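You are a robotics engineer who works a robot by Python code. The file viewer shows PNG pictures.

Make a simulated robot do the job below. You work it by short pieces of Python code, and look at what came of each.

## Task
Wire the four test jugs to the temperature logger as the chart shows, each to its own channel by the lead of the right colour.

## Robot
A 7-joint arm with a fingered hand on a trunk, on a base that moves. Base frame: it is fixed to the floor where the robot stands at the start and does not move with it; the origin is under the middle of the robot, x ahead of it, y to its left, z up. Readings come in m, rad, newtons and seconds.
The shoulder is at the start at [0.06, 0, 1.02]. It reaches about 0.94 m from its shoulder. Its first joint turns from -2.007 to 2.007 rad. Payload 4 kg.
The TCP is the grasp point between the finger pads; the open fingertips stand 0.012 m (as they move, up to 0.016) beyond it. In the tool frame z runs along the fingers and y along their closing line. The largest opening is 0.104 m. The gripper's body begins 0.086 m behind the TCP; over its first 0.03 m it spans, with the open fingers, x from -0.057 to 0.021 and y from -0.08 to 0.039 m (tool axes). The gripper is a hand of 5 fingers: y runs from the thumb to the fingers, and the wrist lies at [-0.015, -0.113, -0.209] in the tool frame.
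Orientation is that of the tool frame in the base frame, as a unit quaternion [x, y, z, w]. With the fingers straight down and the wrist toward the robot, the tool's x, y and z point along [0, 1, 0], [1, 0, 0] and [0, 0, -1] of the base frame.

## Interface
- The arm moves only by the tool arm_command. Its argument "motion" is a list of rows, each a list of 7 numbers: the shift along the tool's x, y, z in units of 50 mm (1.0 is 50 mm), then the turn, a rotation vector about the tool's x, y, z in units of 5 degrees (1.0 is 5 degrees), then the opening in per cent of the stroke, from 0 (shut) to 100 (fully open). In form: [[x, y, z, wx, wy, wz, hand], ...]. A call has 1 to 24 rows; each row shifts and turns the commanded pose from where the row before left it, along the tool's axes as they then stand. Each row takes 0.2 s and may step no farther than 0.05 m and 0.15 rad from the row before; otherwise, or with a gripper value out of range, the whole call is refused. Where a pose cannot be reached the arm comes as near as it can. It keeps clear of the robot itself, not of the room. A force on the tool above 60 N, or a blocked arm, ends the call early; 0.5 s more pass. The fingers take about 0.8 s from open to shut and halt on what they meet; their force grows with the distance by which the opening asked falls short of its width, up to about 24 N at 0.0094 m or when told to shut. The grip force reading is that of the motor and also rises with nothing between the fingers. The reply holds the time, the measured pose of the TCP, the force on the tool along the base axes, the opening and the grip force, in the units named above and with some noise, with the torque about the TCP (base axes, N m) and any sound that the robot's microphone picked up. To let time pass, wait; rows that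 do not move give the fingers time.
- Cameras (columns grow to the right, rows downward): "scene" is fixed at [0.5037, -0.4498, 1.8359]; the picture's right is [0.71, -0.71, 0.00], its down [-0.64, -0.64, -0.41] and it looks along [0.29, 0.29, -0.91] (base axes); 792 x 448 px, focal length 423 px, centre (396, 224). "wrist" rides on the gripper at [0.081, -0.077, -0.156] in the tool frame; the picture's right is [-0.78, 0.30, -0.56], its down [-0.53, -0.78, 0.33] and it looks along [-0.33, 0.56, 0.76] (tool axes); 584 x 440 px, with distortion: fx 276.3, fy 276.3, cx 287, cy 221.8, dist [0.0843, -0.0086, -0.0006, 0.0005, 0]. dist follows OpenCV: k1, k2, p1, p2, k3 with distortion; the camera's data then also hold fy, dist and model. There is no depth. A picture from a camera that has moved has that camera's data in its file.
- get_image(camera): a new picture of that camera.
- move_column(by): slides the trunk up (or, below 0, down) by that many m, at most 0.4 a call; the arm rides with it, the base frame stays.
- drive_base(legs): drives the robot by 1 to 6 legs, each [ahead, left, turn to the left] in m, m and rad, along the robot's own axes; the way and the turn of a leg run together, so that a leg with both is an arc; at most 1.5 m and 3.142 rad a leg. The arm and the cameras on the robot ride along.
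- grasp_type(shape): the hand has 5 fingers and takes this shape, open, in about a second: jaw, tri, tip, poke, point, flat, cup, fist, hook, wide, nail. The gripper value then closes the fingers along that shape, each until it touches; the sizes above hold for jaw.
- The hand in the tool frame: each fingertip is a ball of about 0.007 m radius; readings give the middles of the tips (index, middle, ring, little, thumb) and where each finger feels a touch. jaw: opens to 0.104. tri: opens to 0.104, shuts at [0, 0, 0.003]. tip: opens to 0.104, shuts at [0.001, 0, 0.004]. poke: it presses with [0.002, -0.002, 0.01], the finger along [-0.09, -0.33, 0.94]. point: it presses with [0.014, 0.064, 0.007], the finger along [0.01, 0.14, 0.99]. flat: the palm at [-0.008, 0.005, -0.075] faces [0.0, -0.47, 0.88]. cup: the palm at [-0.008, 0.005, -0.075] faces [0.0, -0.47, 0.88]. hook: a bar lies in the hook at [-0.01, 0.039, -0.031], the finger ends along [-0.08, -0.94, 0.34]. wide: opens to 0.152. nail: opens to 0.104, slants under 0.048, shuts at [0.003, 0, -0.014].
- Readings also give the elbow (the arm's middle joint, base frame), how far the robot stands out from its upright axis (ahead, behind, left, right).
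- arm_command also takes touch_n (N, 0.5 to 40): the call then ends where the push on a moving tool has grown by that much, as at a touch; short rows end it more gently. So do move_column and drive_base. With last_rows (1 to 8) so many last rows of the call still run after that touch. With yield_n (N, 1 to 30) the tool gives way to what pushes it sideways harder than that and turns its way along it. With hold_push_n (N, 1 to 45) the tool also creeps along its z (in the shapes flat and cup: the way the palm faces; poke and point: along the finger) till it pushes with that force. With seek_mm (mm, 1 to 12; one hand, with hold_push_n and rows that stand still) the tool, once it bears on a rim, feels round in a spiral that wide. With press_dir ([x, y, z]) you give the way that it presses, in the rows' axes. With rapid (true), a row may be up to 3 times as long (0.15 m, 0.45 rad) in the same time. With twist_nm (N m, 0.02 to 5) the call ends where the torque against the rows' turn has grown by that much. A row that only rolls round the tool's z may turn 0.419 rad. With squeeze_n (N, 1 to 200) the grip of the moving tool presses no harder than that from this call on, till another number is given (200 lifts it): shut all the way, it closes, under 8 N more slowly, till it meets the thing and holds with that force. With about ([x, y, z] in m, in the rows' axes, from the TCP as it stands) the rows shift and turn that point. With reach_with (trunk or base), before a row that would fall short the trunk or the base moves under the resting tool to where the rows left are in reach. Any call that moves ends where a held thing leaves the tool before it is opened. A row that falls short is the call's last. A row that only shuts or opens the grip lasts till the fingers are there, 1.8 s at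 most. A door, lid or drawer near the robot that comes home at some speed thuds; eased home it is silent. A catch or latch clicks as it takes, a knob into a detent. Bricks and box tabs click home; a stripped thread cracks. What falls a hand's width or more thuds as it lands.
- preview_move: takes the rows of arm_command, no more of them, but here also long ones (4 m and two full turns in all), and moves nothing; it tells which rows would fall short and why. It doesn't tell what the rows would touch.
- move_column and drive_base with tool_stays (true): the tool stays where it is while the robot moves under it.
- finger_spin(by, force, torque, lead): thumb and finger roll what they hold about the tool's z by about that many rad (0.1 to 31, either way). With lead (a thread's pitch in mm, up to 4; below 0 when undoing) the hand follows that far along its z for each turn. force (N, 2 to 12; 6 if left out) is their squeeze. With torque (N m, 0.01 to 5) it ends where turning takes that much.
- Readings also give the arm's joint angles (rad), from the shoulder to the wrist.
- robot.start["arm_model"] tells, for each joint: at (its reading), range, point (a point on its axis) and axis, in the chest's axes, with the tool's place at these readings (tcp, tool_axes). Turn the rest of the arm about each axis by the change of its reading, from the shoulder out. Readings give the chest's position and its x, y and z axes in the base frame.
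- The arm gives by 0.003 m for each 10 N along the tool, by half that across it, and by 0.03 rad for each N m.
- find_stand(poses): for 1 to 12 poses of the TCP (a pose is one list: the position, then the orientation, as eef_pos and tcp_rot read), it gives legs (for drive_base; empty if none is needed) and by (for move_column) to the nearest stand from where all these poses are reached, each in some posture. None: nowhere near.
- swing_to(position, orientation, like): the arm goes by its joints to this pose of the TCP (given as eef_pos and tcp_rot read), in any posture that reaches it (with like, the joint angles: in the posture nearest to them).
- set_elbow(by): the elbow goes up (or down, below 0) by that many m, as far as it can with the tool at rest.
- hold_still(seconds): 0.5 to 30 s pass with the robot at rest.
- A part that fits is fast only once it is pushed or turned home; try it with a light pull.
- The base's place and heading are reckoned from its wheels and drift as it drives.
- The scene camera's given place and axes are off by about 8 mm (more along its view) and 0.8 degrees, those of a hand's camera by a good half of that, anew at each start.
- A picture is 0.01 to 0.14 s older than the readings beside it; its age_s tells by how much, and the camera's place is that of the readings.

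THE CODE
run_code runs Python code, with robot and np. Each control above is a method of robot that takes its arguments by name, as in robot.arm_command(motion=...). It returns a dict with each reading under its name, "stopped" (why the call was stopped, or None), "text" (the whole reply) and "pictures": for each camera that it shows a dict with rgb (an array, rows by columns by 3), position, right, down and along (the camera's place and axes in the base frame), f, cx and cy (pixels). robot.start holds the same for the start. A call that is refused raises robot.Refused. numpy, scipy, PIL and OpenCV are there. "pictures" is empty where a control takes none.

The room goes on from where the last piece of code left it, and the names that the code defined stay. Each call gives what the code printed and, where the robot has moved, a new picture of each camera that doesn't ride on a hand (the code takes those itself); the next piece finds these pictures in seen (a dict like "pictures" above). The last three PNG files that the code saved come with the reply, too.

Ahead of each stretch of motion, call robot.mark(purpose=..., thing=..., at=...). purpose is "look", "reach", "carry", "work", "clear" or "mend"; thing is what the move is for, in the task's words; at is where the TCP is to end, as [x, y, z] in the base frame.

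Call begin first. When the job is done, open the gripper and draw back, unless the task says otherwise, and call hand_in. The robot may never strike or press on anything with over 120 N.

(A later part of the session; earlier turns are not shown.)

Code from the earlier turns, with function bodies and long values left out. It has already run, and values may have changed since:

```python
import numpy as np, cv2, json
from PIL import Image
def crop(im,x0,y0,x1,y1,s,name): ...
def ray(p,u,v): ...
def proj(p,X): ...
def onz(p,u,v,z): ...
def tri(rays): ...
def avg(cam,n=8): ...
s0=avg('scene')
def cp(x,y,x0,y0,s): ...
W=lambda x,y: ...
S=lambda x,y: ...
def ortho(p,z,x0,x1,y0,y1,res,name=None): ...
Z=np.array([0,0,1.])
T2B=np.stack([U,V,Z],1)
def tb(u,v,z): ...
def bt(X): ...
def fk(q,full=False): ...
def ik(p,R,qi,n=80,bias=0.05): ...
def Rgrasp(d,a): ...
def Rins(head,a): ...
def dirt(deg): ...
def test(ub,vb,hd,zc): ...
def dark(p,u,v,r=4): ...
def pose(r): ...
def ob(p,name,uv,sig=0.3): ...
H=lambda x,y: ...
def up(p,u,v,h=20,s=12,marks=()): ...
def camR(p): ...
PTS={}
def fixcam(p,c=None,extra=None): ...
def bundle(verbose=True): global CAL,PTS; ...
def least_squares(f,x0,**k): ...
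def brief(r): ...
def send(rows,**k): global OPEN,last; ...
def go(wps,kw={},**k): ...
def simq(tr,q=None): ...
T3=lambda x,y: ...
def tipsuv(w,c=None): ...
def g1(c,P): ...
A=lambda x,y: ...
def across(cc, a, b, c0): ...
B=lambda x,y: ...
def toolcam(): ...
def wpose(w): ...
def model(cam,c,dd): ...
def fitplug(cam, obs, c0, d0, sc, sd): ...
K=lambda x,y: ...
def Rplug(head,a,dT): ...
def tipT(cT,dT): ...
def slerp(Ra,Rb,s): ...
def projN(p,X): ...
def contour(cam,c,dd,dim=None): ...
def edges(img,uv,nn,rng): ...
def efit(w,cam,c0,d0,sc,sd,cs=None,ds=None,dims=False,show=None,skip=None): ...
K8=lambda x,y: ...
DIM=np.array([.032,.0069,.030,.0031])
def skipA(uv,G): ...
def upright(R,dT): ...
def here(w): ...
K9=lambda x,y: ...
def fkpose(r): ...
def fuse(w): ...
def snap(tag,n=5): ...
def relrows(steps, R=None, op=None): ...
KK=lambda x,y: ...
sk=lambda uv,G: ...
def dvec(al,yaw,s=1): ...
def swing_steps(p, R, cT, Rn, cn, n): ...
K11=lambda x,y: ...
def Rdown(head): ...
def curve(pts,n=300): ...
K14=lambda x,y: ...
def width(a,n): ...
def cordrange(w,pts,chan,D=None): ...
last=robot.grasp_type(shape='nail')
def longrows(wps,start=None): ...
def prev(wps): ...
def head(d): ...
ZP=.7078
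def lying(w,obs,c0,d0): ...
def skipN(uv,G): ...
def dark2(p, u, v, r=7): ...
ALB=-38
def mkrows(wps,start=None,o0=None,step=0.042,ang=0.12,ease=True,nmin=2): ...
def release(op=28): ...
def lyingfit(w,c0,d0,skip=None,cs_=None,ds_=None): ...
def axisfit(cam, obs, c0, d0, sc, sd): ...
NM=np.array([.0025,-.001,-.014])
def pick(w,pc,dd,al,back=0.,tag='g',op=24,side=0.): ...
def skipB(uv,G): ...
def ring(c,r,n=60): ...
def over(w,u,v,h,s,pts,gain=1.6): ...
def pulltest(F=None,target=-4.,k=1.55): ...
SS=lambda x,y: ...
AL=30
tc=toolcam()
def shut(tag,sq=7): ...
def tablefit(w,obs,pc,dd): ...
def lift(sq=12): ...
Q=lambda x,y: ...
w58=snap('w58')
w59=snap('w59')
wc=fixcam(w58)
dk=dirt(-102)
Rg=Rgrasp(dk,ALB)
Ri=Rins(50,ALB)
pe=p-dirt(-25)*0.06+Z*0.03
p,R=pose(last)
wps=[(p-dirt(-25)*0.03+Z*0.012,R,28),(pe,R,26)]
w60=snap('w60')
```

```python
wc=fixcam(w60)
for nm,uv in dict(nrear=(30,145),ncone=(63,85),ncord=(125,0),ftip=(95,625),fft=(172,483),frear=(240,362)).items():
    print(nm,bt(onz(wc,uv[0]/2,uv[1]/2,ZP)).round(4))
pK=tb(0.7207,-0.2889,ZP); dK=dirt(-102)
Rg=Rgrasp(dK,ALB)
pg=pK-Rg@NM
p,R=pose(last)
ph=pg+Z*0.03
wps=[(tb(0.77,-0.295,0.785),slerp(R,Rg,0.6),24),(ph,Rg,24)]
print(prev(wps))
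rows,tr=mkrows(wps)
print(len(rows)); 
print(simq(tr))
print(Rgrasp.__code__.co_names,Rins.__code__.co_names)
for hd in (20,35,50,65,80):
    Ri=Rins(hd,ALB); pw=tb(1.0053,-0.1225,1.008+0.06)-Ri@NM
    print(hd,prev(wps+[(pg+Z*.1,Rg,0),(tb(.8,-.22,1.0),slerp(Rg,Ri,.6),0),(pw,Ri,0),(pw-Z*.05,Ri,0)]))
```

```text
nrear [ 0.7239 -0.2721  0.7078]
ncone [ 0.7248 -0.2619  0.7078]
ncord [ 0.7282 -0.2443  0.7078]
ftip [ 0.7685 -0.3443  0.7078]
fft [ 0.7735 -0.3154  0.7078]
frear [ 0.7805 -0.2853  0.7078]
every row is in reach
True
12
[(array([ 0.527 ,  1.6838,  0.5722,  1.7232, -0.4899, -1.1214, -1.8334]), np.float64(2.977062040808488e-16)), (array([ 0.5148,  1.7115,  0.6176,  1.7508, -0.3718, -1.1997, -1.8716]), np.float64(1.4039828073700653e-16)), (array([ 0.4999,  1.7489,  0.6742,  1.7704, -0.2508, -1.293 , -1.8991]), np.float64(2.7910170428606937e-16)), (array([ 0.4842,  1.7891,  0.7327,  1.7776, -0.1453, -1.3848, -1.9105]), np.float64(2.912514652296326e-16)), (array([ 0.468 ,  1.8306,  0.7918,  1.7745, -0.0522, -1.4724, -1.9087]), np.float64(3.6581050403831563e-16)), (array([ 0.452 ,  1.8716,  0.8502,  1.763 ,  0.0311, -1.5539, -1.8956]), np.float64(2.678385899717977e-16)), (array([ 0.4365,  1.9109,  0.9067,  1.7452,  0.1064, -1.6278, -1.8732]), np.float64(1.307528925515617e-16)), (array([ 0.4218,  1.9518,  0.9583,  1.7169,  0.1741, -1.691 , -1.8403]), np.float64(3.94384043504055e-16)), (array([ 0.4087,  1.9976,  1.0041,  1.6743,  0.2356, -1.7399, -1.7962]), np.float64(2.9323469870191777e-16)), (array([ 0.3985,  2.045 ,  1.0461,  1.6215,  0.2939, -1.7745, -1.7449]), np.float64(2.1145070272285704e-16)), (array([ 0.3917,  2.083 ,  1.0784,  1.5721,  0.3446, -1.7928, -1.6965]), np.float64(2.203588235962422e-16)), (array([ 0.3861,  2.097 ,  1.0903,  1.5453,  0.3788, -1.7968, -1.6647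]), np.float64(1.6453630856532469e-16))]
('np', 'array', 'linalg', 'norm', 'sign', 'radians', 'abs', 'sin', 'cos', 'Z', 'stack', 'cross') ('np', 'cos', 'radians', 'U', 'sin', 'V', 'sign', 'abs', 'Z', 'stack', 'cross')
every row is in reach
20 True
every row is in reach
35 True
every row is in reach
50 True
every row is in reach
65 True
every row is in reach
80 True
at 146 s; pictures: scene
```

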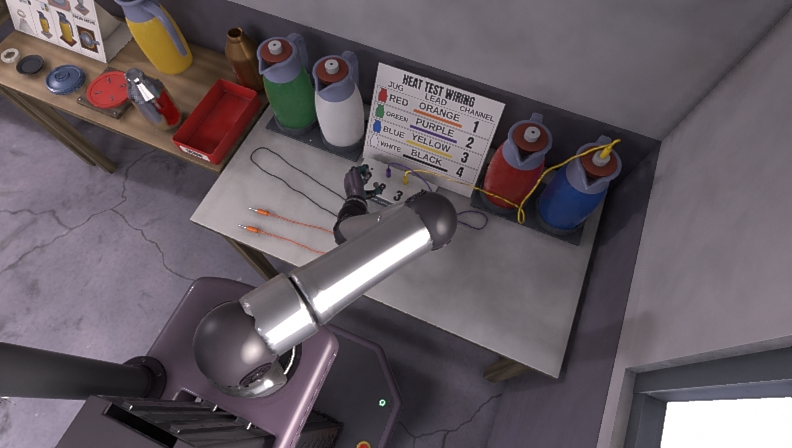

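```python
robot.mark(purpose='reach',thing='near plug of the black lead',at=list(map(float,pg)))
r=go(wps)
w61=snap('w61')
Image.fromarray(w61['rgb']).resize((1168,880),Image.LANCZOS).save('a.png')
```

```text
t 150.2 stop None | tcp [ 0.7801 -0.0165  0.7277] table [ 0.7213 -0.2975  0.7277] F [0.0, 0.2, -0.5] T [-0.03, 0.01, -0.02] gap 0.0248 grip 0.1 q [0.003, 1.672, 0.616, 1.545, 0.99, -1.44, -1.236]
    joints allow a turn about the tool's z of: [1.571, -1.222]
    tips [0.002, 0.0203, -0.0137] [0.0026, -0.0204, -0.0157]
    rows 12 miss mm [ 1.0207  2.5187 -0.607 ] deg 0.22
at 150 s; pictures: scene, a.png
```

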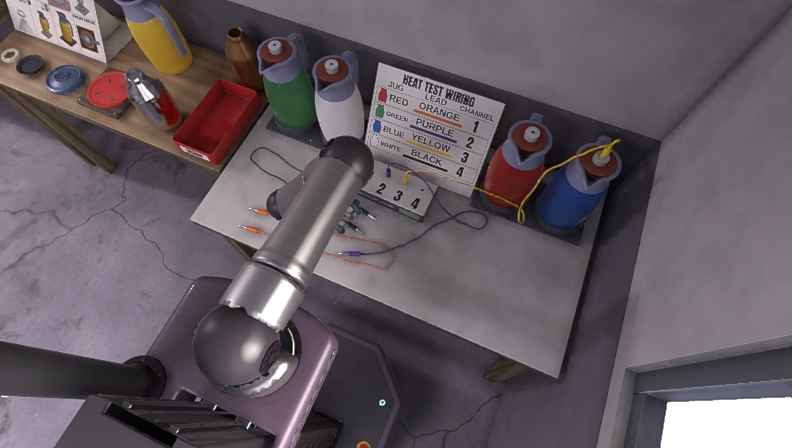

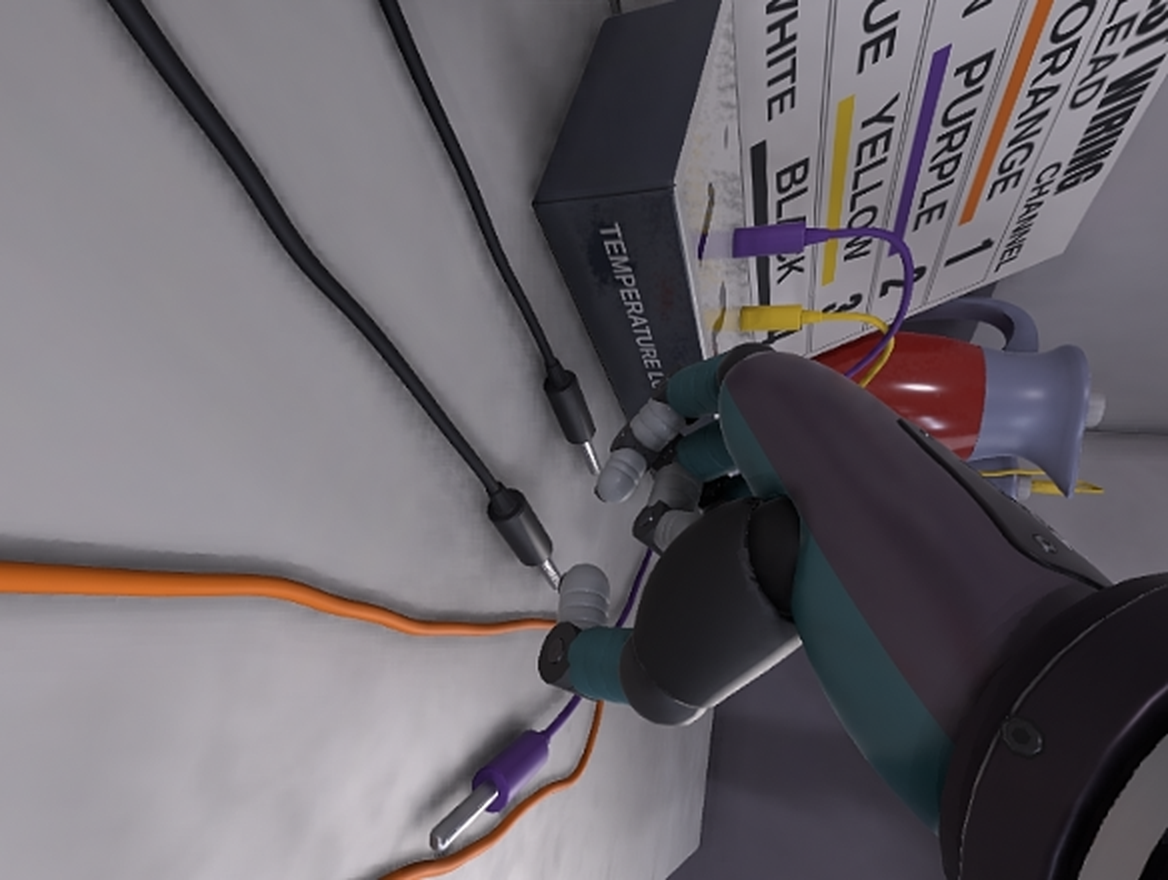

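```python
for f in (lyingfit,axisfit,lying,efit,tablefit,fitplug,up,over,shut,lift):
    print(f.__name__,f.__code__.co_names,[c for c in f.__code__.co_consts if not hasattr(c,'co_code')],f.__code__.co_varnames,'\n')
import dis
dis.dis(lyingfit)
```

```text
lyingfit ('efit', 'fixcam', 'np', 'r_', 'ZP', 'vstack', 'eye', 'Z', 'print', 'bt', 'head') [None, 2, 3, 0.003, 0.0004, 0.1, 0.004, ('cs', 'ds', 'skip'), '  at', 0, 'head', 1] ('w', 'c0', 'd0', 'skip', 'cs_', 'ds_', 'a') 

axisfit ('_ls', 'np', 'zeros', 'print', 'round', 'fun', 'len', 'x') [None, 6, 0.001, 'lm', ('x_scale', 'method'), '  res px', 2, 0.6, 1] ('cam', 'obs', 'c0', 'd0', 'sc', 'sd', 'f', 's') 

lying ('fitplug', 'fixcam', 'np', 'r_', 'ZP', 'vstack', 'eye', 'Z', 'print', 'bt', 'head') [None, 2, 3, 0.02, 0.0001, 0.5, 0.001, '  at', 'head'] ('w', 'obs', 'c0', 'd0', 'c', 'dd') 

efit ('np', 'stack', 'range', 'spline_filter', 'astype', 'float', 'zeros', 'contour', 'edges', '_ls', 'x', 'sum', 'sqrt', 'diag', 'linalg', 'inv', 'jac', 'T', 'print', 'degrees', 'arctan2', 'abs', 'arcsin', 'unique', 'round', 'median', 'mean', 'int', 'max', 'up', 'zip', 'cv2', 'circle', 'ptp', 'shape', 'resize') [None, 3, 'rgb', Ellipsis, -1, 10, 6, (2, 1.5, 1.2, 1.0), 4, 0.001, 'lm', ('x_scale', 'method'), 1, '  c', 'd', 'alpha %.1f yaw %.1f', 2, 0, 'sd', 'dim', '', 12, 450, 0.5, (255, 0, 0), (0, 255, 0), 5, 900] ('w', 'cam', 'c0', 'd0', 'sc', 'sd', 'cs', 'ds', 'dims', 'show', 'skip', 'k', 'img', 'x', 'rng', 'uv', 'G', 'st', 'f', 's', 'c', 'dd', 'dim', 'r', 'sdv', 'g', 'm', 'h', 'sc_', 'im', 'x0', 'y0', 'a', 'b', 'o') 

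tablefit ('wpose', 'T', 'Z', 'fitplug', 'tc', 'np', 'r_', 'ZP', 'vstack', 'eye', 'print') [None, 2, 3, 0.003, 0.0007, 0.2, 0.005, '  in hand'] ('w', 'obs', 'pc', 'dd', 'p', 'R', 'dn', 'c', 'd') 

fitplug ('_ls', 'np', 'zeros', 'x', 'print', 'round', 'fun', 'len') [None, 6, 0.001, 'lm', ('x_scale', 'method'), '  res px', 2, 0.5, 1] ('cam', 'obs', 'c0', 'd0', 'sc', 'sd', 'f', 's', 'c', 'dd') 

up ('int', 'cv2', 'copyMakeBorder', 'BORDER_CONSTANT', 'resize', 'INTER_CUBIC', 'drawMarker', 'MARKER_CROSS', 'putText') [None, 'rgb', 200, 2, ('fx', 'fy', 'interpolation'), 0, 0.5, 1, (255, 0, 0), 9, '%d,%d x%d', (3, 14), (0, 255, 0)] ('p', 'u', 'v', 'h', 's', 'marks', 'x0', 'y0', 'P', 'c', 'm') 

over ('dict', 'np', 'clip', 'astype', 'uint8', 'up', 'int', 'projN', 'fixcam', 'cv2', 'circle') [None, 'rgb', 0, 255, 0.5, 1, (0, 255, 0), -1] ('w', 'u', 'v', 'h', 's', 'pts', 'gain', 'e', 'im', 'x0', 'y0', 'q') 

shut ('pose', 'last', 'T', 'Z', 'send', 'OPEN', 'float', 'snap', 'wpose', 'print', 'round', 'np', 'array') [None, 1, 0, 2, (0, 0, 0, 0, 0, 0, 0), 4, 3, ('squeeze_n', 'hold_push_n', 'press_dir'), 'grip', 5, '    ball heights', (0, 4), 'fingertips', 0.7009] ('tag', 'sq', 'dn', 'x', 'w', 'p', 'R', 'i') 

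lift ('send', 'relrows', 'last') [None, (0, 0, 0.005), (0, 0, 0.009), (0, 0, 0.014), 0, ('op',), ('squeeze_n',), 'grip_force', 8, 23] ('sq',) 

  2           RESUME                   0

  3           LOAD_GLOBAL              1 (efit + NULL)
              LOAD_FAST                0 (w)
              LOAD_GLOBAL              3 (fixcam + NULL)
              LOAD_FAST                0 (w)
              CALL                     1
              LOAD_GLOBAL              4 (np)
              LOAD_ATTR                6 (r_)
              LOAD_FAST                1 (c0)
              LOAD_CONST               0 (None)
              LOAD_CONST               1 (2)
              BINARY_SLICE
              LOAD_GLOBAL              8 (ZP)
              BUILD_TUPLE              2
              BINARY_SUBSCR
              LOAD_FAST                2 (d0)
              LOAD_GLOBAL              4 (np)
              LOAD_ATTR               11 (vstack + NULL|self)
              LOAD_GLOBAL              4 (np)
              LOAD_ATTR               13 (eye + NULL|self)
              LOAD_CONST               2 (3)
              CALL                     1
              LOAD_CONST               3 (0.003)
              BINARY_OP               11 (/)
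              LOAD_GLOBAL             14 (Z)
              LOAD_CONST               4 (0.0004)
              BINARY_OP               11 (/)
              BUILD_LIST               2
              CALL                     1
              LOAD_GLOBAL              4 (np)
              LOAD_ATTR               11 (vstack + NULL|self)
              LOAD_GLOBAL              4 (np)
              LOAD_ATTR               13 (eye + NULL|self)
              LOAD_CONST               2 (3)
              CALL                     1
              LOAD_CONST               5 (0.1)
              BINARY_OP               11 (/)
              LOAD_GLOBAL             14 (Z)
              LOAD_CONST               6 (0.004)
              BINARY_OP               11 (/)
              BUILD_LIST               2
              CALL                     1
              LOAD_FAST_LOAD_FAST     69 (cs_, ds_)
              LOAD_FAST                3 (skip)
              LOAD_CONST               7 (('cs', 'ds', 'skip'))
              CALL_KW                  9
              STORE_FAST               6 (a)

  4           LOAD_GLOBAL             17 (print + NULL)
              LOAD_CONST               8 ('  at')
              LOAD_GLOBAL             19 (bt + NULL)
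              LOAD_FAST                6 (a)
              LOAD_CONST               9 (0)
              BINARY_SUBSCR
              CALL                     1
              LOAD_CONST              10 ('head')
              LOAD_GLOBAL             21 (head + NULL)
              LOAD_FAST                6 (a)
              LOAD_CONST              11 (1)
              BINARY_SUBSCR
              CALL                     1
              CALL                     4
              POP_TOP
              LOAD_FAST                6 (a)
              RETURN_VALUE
at 150 s; pictures: none, as the robot has not moved
```

```python
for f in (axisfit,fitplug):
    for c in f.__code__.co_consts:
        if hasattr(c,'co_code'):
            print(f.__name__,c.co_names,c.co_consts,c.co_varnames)
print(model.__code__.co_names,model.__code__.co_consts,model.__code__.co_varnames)
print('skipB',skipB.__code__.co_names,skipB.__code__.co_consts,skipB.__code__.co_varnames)
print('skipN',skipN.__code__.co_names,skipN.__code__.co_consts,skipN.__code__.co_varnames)
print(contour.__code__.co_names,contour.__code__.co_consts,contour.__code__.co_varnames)
import dis
dis.dis([c for c in axisfit.__code__.co_consts if hasattr(c,'co_code')][0])
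print(DIM)
```

```text
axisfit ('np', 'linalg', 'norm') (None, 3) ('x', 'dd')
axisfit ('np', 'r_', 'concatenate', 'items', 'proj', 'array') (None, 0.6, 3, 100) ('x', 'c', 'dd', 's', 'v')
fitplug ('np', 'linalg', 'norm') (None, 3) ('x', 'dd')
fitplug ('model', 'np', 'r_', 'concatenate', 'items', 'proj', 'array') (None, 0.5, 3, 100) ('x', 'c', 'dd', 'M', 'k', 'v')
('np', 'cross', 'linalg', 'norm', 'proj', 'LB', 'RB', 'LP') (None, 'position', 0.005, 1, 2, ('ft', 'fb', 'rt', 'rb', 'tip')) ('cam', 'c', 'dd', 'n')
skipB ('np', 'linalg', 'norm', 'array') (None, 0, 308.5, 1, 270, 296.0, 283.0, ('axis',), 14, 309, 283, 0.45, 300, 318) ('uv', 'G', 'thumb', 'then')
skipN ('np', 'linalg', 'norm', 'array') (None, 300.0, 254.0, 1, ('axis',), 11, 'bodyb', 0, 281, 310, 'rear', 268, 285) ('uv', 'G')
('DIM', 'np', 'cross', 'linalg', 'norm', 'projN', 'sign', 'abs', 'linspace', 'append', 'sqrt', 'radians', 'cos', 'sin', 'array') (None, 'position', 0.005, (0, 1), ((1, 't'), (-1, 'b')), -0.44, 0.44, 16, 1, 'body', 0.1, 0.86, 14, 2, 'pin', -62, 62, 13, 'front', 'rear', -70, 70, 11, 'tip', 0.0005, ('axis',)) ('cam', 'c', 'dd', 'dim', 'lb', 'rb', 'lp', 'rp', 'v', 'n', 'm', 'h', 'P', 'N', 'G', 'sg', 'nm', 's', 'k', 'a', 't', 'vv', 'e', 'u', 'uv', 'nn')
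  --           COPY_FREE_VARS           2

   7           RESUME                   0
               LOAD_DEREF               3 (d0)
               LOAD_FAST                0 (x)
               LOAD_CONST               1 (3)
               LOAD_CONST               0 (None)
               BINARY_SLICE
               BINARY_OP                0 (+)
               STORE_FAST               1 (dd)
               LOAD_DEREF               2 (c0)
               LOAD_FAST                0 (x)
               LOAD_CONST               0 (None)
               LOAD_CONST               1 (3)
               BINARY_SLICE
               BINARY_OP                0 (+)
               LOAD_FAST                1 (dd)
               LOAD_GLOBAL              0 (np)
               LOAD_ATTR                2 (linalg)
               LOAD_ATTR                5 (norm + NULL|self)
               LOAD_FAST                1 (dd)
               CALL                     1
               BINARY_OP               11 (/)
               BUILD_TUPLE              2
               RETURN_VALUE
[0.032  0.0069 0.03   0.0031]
at 150 s; pictures: none, as the robot has not moved
```

```python
wc=fixcam(w61)
for nm,uv in dict(rear=(507,507),front=(535,552)).items():
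    print(nm,bt(onz(wc,uv[0]/2,uv[1]/2,ZP)).round(4))
skT=lambda uv,G:(uv[:,0]>277)
aK=lyingfit(w61,pK,dK,skip=skT)
M=model(wc,aK[0],aK[1]); print(M)
pts=np.array([aK[0]+aK[1]*s for s in (-0.016,0,0.016,0.046)])
im=over(w61,265,268,35,12,pts)
Image.fromarray(im).save('a.png')
import os; print(sorted([(os.path.getmtime(f),f) for f in os.listdir('.') if f.endswith('png')])[-4:])
```

```text
rear [ 0.7233 -0.2749  0.7078]
front [ 0.7166 -0.3044  0.7078]
  c [ 0.7763 -0.0082  0.7073] d [ 0.1714 -0.9852  0.0008] alpha 0.3 yaw -80.1 sd [0.0003 0.0005 0.0003 0.0032 0.0099 0.0028] dim  {np.str_('bodyb'): 0.03, np.str_('bodyt'): 0.05, np.str_('front'): -0.01, np.str_('pinb'): 0.08, np.str_('pint'): 0.27, np.str_('rear'): 0.02, np.str_('tip'): -0.13}
  at [ 0.7208 -0.2884  0.7073] head -101.3317747553075
{'ft': array([ 0.7843, -0.0231,  0.7118]), 'fb': array([ 0.7739, -0.0249,  0.7029]), 'rt': array([0.7788, 0.0085, 0.7118]), 'rb': array([0.7684, 0.0067, 0.7028]), 'tip': array([ 0.7842, -0.0535,  0.7074])}
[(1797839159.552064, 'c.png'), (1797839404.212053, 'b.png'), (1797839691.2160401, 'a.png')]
at 150 s; pictures: a.png
```

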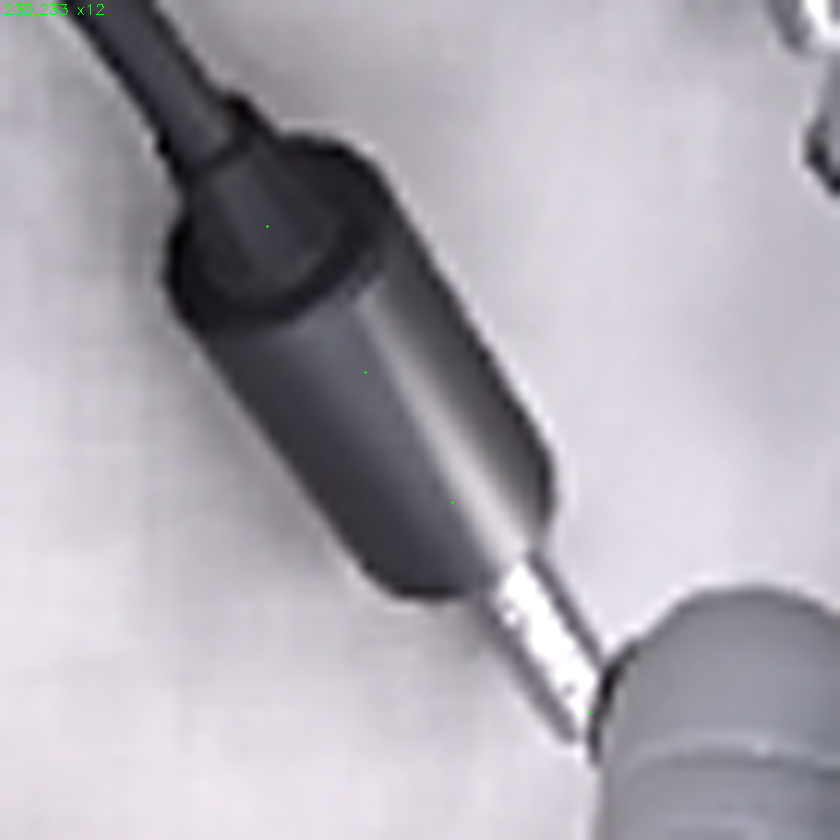

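```python
pK=np.r_[aK[0][:2],ZP]; dK=aK[1].copy(); dK[2]=0; dK/=np.linalg.norm(dK)
w62=pick(w61,pK,dK,ALB,back=0.002,tag='w62')
print(type(w62))
Image.fromarray(w62['rgb']).resize((1168,880),Image.LANCZOS).save('a.png')
crop(w62['rgb'],250,220,350,320,9,'b.png')
```

```text
t 151.0 stop None | tcp [ 0.7791 -0.0174  0.7041] table [ 0.7201 -0.298   0.7041] F [-0.5, 0.6, 0.2] T [-0.02, 0.02, -0.01] gap 0.0248 grip 0.1 q [-0.016, 1.724, 0.597, 1.482, 0.977, -1.417, -1.23]
    joints allow a turn about the tool's z of: [1.047, -1.222]
    tips [0.002, 0.0203, -0.0137] [0.0026, -0.0204, -0.0157]
t 152.3 stop stopped in row 4: the force on the tool changed by as much as was asked; the commanded pose now lies on the row's line, as far along as the tool got | tcp [ 0.7787 -0.0169  0.6995] table [ 0.7199 -0.2974  0.6995] F [0.5, -0.1, 0.7] T [0.02, 0.02, 0.0] gap 0.025 grip 0.0 q [-0.023, 1.737, 0.592, 1.466, 0.974, -1.41, -1.229]
    joints allow a turn about the tool's z of: [1.047, -1.222]
    stopped in row 4: the force on the tool changed by as much as was asked; the commanded pose now lies on the row's line, as far along as the tool got
    tips [0.002, 0.0203, -0.0137] [0.0026, -0.0204, -0.0157]
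<class 'tuple'>
Traceback (most recent call last):
  File "code99", line 4, in <module>
    Image.fromarray(w62['rgb']).resize((1168,880),Image.LANCZOS).save('a.png')
                    ~~~^^^^^^^
TypeError: tuple indices must be integers or slices, not str
at 152 s; pictures: scene
```

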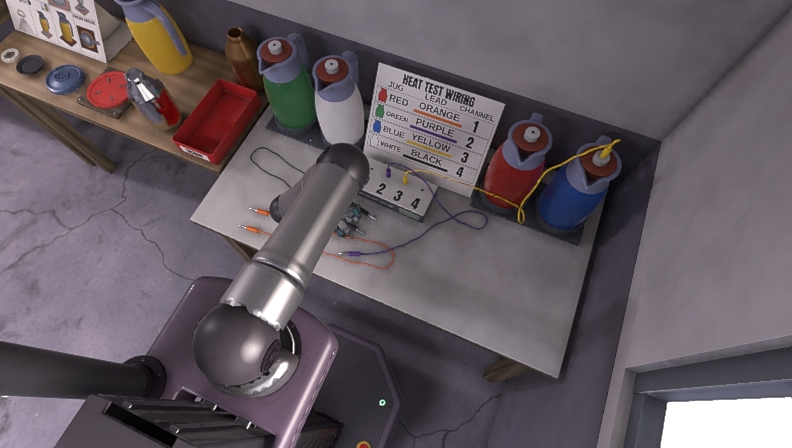

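```python
print([type(x) for x in w62])
w62=[x for x in w62 if isinstance(x,dict)][0]
Image.fromarray(w62['rgb']).resize((1168,880),Image.LANCZOS).save('a.png')
crop(w62['rgb'],250,220,350,320,9,'b.png')
p,R=wpose(w62)
for i in (0,4): print(bt(p+R@np.array(last['fingertips'][i])))
```

```text
[<class 'dict'>, <class 'numpy.ndarray'>]
[ 0.7422 -0.292   0.7089]
[ 0.7026 -0.2821  0.71  ]
at 152 s; pictures: a.png, b.png
```

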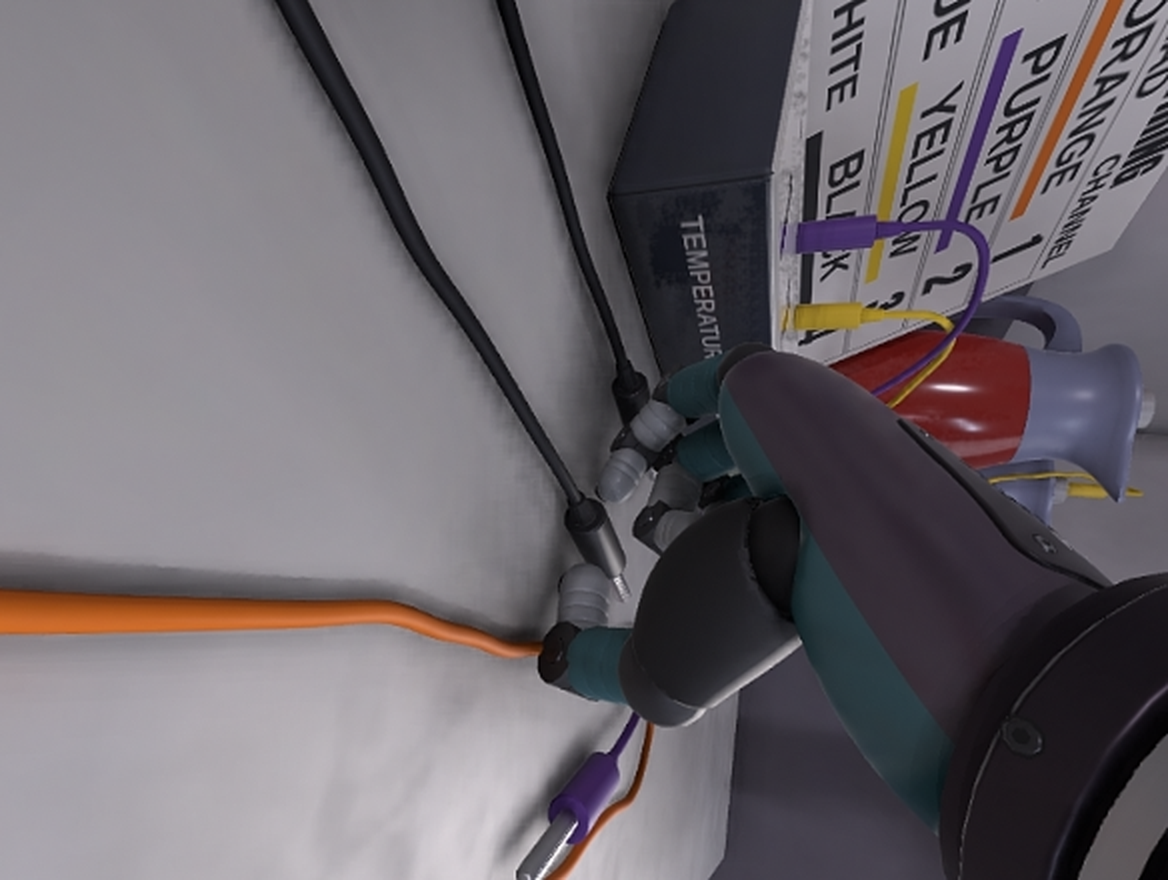

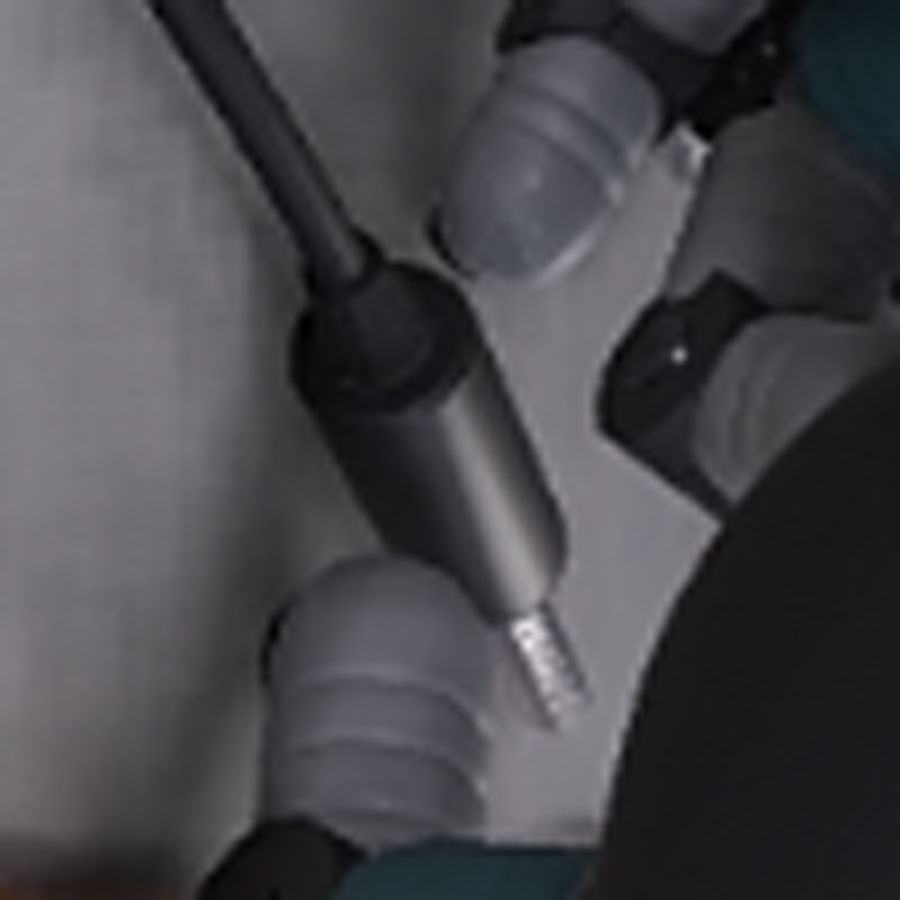

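```python
w63=shut('w63')
crop(w63['rgb'],250,220,350,320,9,'b.png')
```

```text
t 154.3 stop None | tcp [ 0.7792 -0.0174  0.6991] table [ 0.7202 -0.298   0.6991] F [0.4, 0.5, 2.8] T [0.01, -0.01, 0.02] gap 0.0108 grip 7.7 q [-0.021, 1.738, 0.59, 1.466, 0.974, -1.408, -1.227]
    mean force: [0.67, 0.04, 2.66]
    touch: [[0.003, 0.0056, -0.0094], -, -, -, [0.0019, -0.0076, -0.012]]
    joints allow a turn about the tool's z of: [1.047, -1.222]
    tips [0.0033, 0.012, -0.0146] [0.0033, -0.0128, -0.0163]
    ball heights [np.float64(0.0074), np.float64(0.0086)]
at 154 s; pictures: scene, b.png
```

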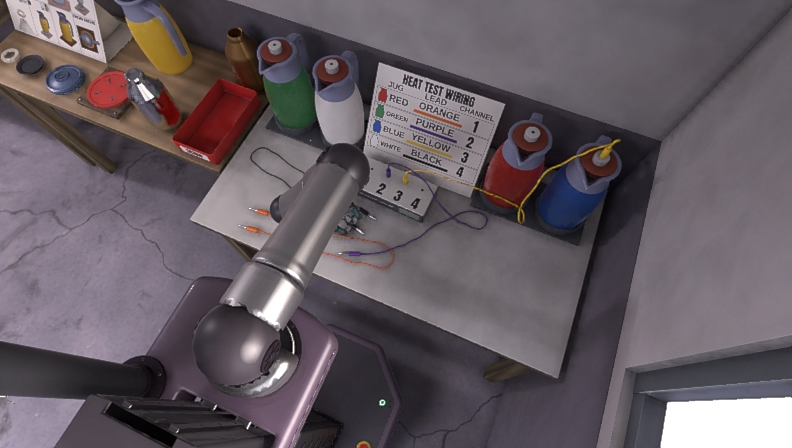

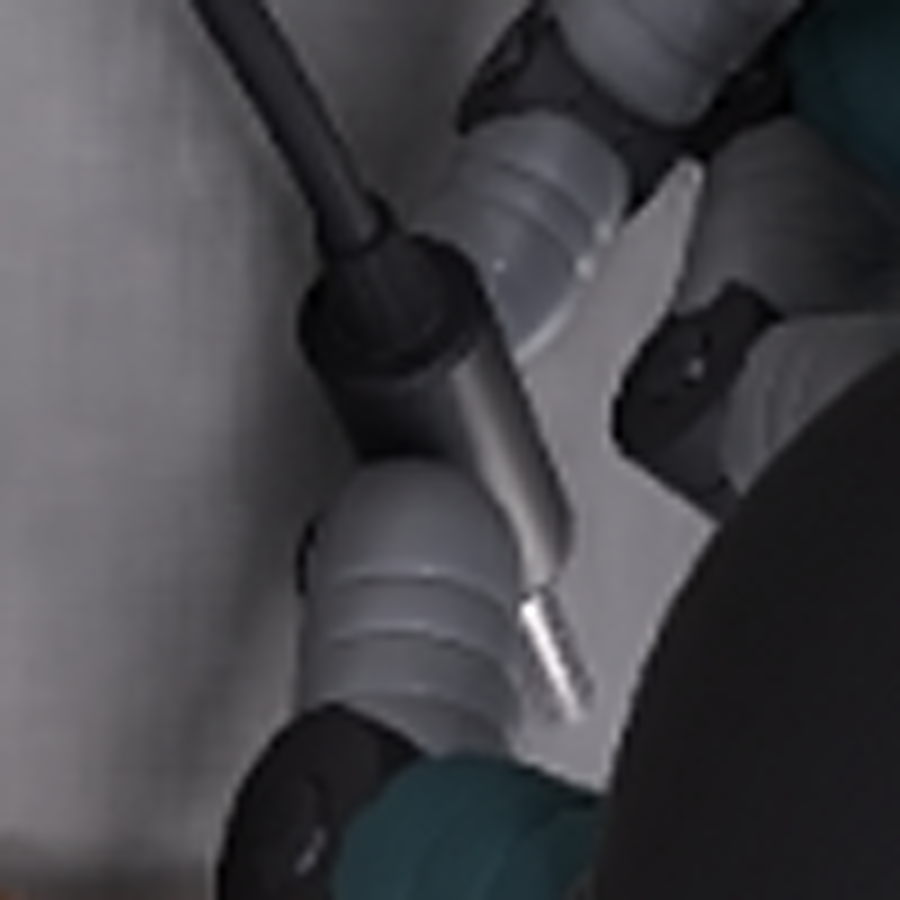

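```python
p,R=wpose(w63)
cP=R.T@(pK-p); dP=R.T@dK; dn=R.T@Z
print(cP,dP)
c0,d0=axisfit(tc,{-0.016:cp(388,305,250,220,9),0.045:cp(568,705,250,220,9)},cP,dP,np.vstack([np.eye(3)/.002,dn/.0005]),np.vstack([np.eye(3)/.1,dn/.005]))
print(c0,d0)
a63=efit(w63,tc,c0,d0,np.vstack([np.eye(3)/.001,dn/.0005]),np.vstack([np.eye(3)/.1,dn/.01]),skip=skipB,show='b.png')
robot.mark(purpose='carry',thing='black plug to the white jug',at=list(map(float,tb(1.0053,-0.1225,1.008+0.06)-Rins(55,ALB)@NM)))
sq=lift()
print(sq)
w64=snap('w64')
crop(w64['rgb'],250,220,350,320,9,'a.png')
```

```text
[ 0.0024 -0.0015 -0.0134] [-0.7872  0.0072  0.6167]
  res px [ 0.3  0.1 -0.5 -0.1]
[ 0.0026 -0.001  -0.0137] [-0.7884 -0.0268  0.6146]
  c [ 0.0018 -0.0005 -0.0123] d [-0.7824 -0.016   0.6225] alpha 38.5 yaw -0.9 sd [0.0004 0.0003 0.0006 0.008  0.0029 0.0066] dim  {np.str_('bodyb'): 0.3, np.str_('bodyt'): 0.11, np.str_('front'): -0.09, np.str_('pint'): 0.11, np.str_('rear'): -0.06, np.str_('tip'): 0.12}
t 155.4 stop None | tcp [ 0.7792 -0.0197  0.7263] table [ 0.7193 -0.3001  0.7263] F [0.2, -0.5, -0.9] T [0.02, 0.01, 0.01] gap 0.0088 grip 4.9 q [-0.003, 1.669, 0.604, 1.545, 0.997, -1.429, -1.227]
    touch: [[0.0021, 0.0057, -0.0114], -, -, -, [0.0015, -0.0078, -0.0118]]
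    joints allow a turn about the tool's z of: [1.396, -1.222]
    tips [0.0035, 0.0111, -0.0132] [0.0017, -0.0146, -0.0149]
23
at 155 s; pictures: scene, a.png
```

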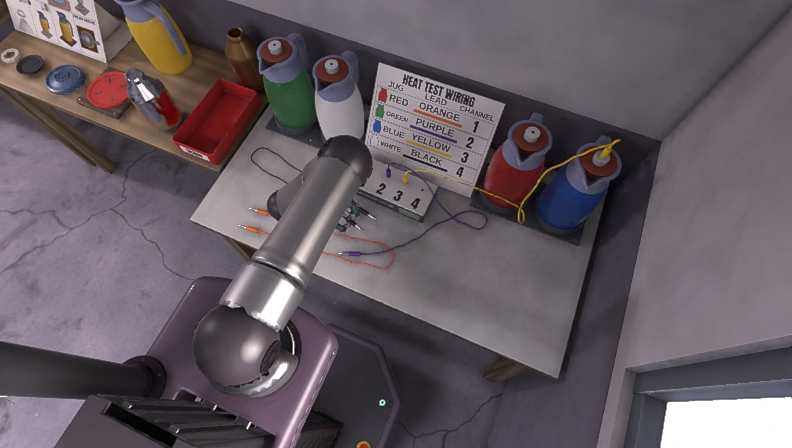

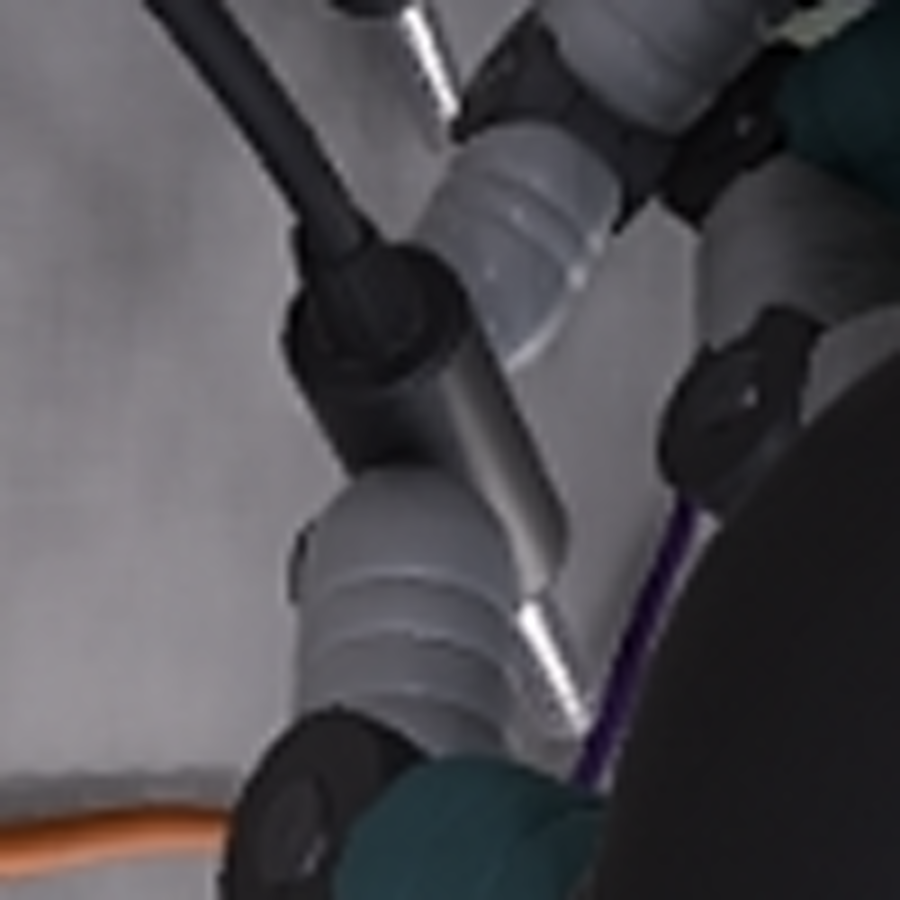

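```python
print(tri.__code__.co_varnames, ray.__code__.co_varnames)
cs=fixcam(s0)
try:
    X=tri([ray(cs,505,103),ray(fixcam(w61),1063/2,255/2)])
    print(X)
    print(bt(X[0] if isinstance(X,tuple) else X))
except Exception as e: print(e)
a64=efit(w64,tc,a63[0],a63[1],np.eye(3)/.0012,np.eye(3)/.1,skip=skipB)
cT,dT=a64[0],a64[1]; tT=tipT(cT,dT)
p,R=pose(last)
HW=62
Ri=Rplug(HW,ALB,dT); print(T2B.T@Ri@dT)
pw=tb(0.972,-0.140,1.008+0.040)-Ri@tT
wps=[(p+tb(0,0.01,0.07)-tb(0,0,0),slerp(R,Ri,0.12),0),(tb(0.775,-0.235,0.97),slerp(R,Ri,0.6),0),(tb(0.88,-0.175,1.075),slerp(R,Ri,0.92),0),(pw,Ri,0)]
print(bt(pw),prev(wps+[(tb(1.0053,-0.1225,1.03)-Ri@tT,Ri,0),(tb(1.0053,-0.1225,0.97)-Ri@tT,Ri,0)]))
rows,tr=mkrows(wps); print(len(rows))
for t in tr: print(bt(t[0]+t[1]@tT).round(3), bt(t[0]+t[1]@np.array([0.081,-0.077,-0.156])).round(3))
```

```text
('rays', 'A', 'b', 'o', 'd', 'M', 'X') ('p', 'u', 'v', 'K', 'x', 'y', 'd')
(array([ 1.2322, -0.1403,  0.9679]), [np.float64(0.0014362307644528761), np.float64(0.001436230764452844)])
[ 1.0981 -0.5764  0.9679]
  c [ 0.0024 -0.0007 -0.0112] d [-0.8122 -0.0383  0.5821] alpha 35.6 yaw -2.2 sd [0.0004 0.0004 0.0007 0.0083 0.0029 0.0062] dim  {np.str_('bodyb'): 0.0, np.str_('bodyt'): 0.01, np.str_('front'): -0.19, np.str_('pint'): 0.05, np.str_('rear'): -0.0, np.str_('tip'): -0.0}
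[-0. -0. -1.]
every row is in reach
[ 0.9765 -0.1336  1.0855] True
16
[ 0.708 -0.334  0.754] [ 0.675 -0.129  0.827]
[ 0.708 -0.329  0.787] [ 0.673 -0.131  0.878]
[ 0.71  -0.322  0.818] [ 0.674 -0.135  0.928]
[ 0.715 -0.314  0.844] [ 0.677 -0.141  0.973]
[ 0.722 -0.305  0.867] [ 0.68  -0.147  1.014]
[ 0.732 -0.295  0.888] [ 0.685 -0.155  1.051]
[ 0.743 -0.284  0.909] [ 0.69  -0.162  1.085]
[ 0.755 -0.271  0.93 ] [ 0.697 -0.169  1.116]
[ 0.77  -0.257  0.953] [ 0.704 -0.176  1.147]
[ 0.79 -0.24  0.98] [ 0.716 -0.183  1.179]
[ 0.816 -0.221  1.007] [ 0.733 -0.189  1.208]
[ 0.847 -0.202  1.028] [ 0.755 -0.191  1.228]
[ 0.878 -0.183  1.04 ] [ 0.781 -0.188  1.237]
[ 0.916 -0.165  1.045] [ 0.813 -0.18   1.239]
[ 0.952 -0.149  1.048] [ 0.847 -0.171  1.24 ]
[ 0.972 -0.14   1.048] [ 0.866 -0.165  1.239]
at 155 s; pictures: scene
```

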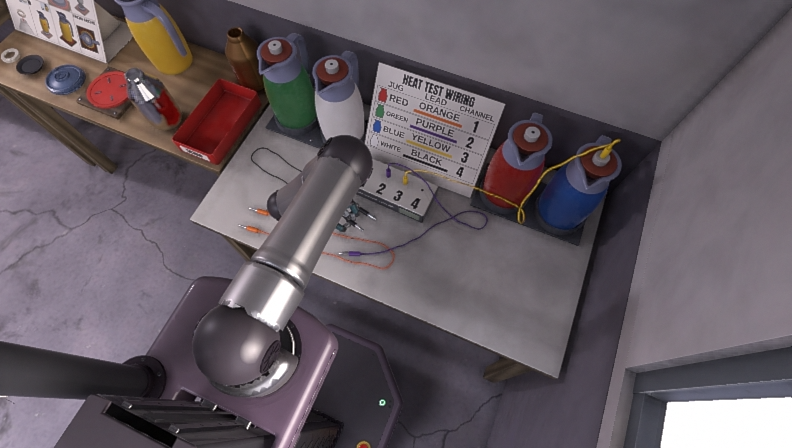

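```python
for du,dv,dz in [(-.033,-.0175,.04),(-.02,-.03,.03),(-.015,-.04,.03),(-.02,-.04,.025),(-0.01,-0.02,0.03),(0,0,0.015)]:
    pw=PTS['white']+T2B@np.array([du,dv,dz])-Ri@tT
    print((du,dv,dz),proj(tc,Ri.T@(PTS['white']-pw)).round(0),proj(tc,Ri.T@(PTS['green']-pw)).round(0))
```

```text
(-0.033, -0.0175, 0.04) [298. 294.] [139. 345.]
(-0.02, -0.03, 0.03) [285. 305.] [117. 359.]
(-0.015, -0.04, 0.03) [275. 313.] [105. 368.]
(-0.02, -0.04, 0.025) [273. 305.] [103. 361.]
(-0.01, -0.02, 0.03) [297. 312.] [123. 367.]
(0, 0, 0.015) [317. 308.] [129. 368.]
at 155 s; pictures: none, as the robot has not moved
```

```python
for du,dv,dz in [(-.06,-.055,.03),(-.05,-.06,.03),(-.04,-.06,.028),(-.06,-.04,.03),(-0.07,-0.05,0.03)]:
    pw=PTS['white']+T2B@np.array([du,dv,dz])-Ri@tT
    print((du,dv,dz),proj(tc,Ri.T@(PTS['white']-pw)).round(0),proj(tc,Ri.T@(PTS['green']-pw)).round(0))
Image.fromarray(w64['rgb']).resize((1168,880),Image.LANCZOS).save('a.png')
```

```text
(-0.06, -0.055, 0.03) [257. 277.] [107. 326.]
(-0.05, -0.06, 0.03) [253. 286.] [ 99. 337.]
(-0.04, -0.06, 0.028) [253. 294.] [ 94. 346.]
(-0.06, -0.04, 0.03) [270. 272.] [120. 322.]
(-0.07, -0.05, 0.03) [260. 267.] [114. 316.]
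at 155 s; pictures: a.png
```

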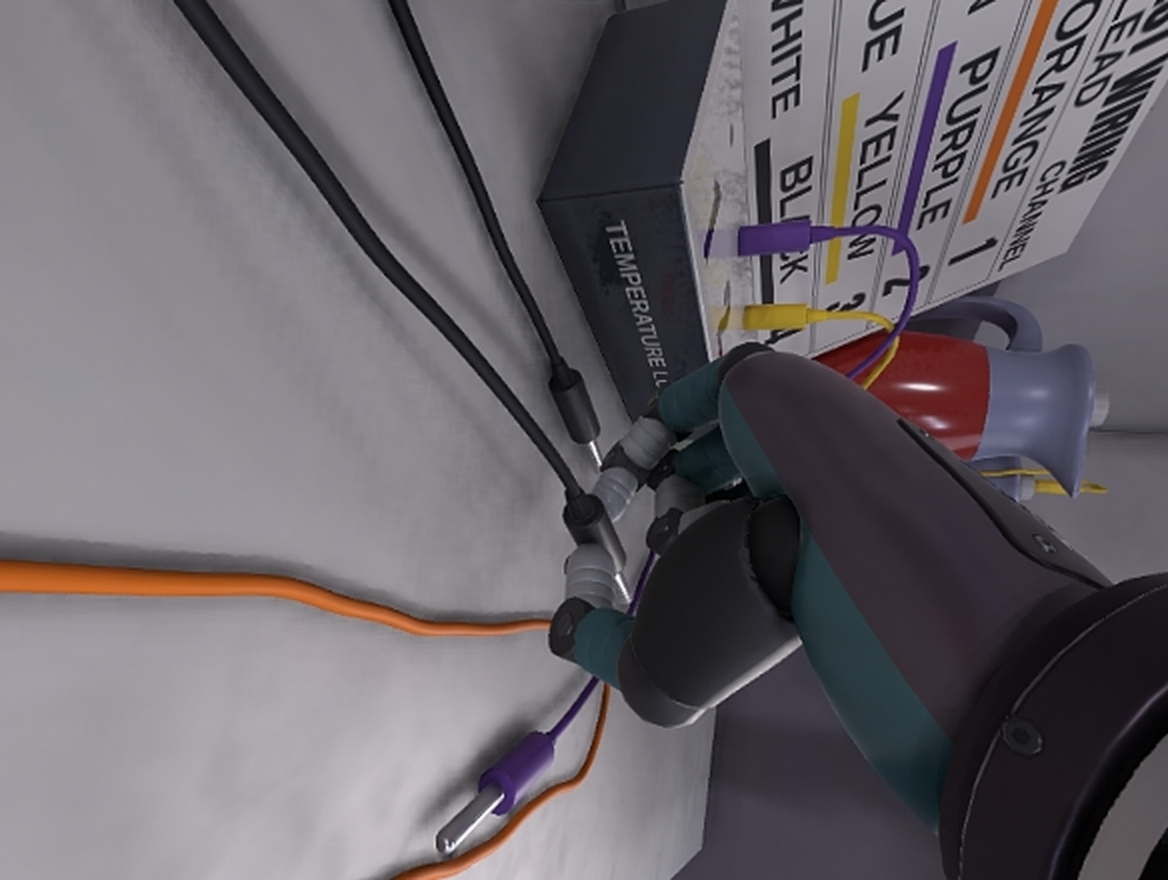

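```python
p,R=pose(last)
pw=PTS['white']+T2B@np.array([-.06,-.055,.03])-Ri@tT
wps=[(p+T2B@np.array([0,0.01,0.07]),slerp(R,Ri,0.12),0),(tb(0.765,-0.255,0.96),slerp(R,Ri,0.6),0),(tb(0.86,-0.215,1.06),slerp(R,Ri,0.92),0),(pw,Ri,0)]
if prev(wps):
    r=go(wps,kw=dict(squeeze_n=sq))
    w65=snap('w65')
    Image.fromarray(w65['rgb']).resize((1168,880),Image.LANCZOS).save('a.png')
    crop(w65['rgb'],230,220,340,320,9,'b.png')
```

```text
every row is in reach
t 159.0 stop None | tcp [0.949  0.1847 1.0739] table [ 0.9516 -0.171   1.0739] F [0.3, -0.6, 0.4] T [-0.01, 0.02, 0.0] gap 0.0069 grip 10.4 q [0.616, 1.408, 1.299, 1.679, 0.517, -0.682, -0.546]
    touch: [[0.0028, 0.0065, -0.0084], -, -, -, [0.0009, -0.0074, -0.0113]]
    joints allow a turn about the tool's z of: [4.363, -1.047]
    tips [0.0053, 0.0099, -0.0127] [0.0024, -0.013, -0.0155]
    rows 15 miss mm [ 1.6375  0.7408 -1.5689] deg 0.31
at 159 s; pictures: scene, a.png, b.png
```

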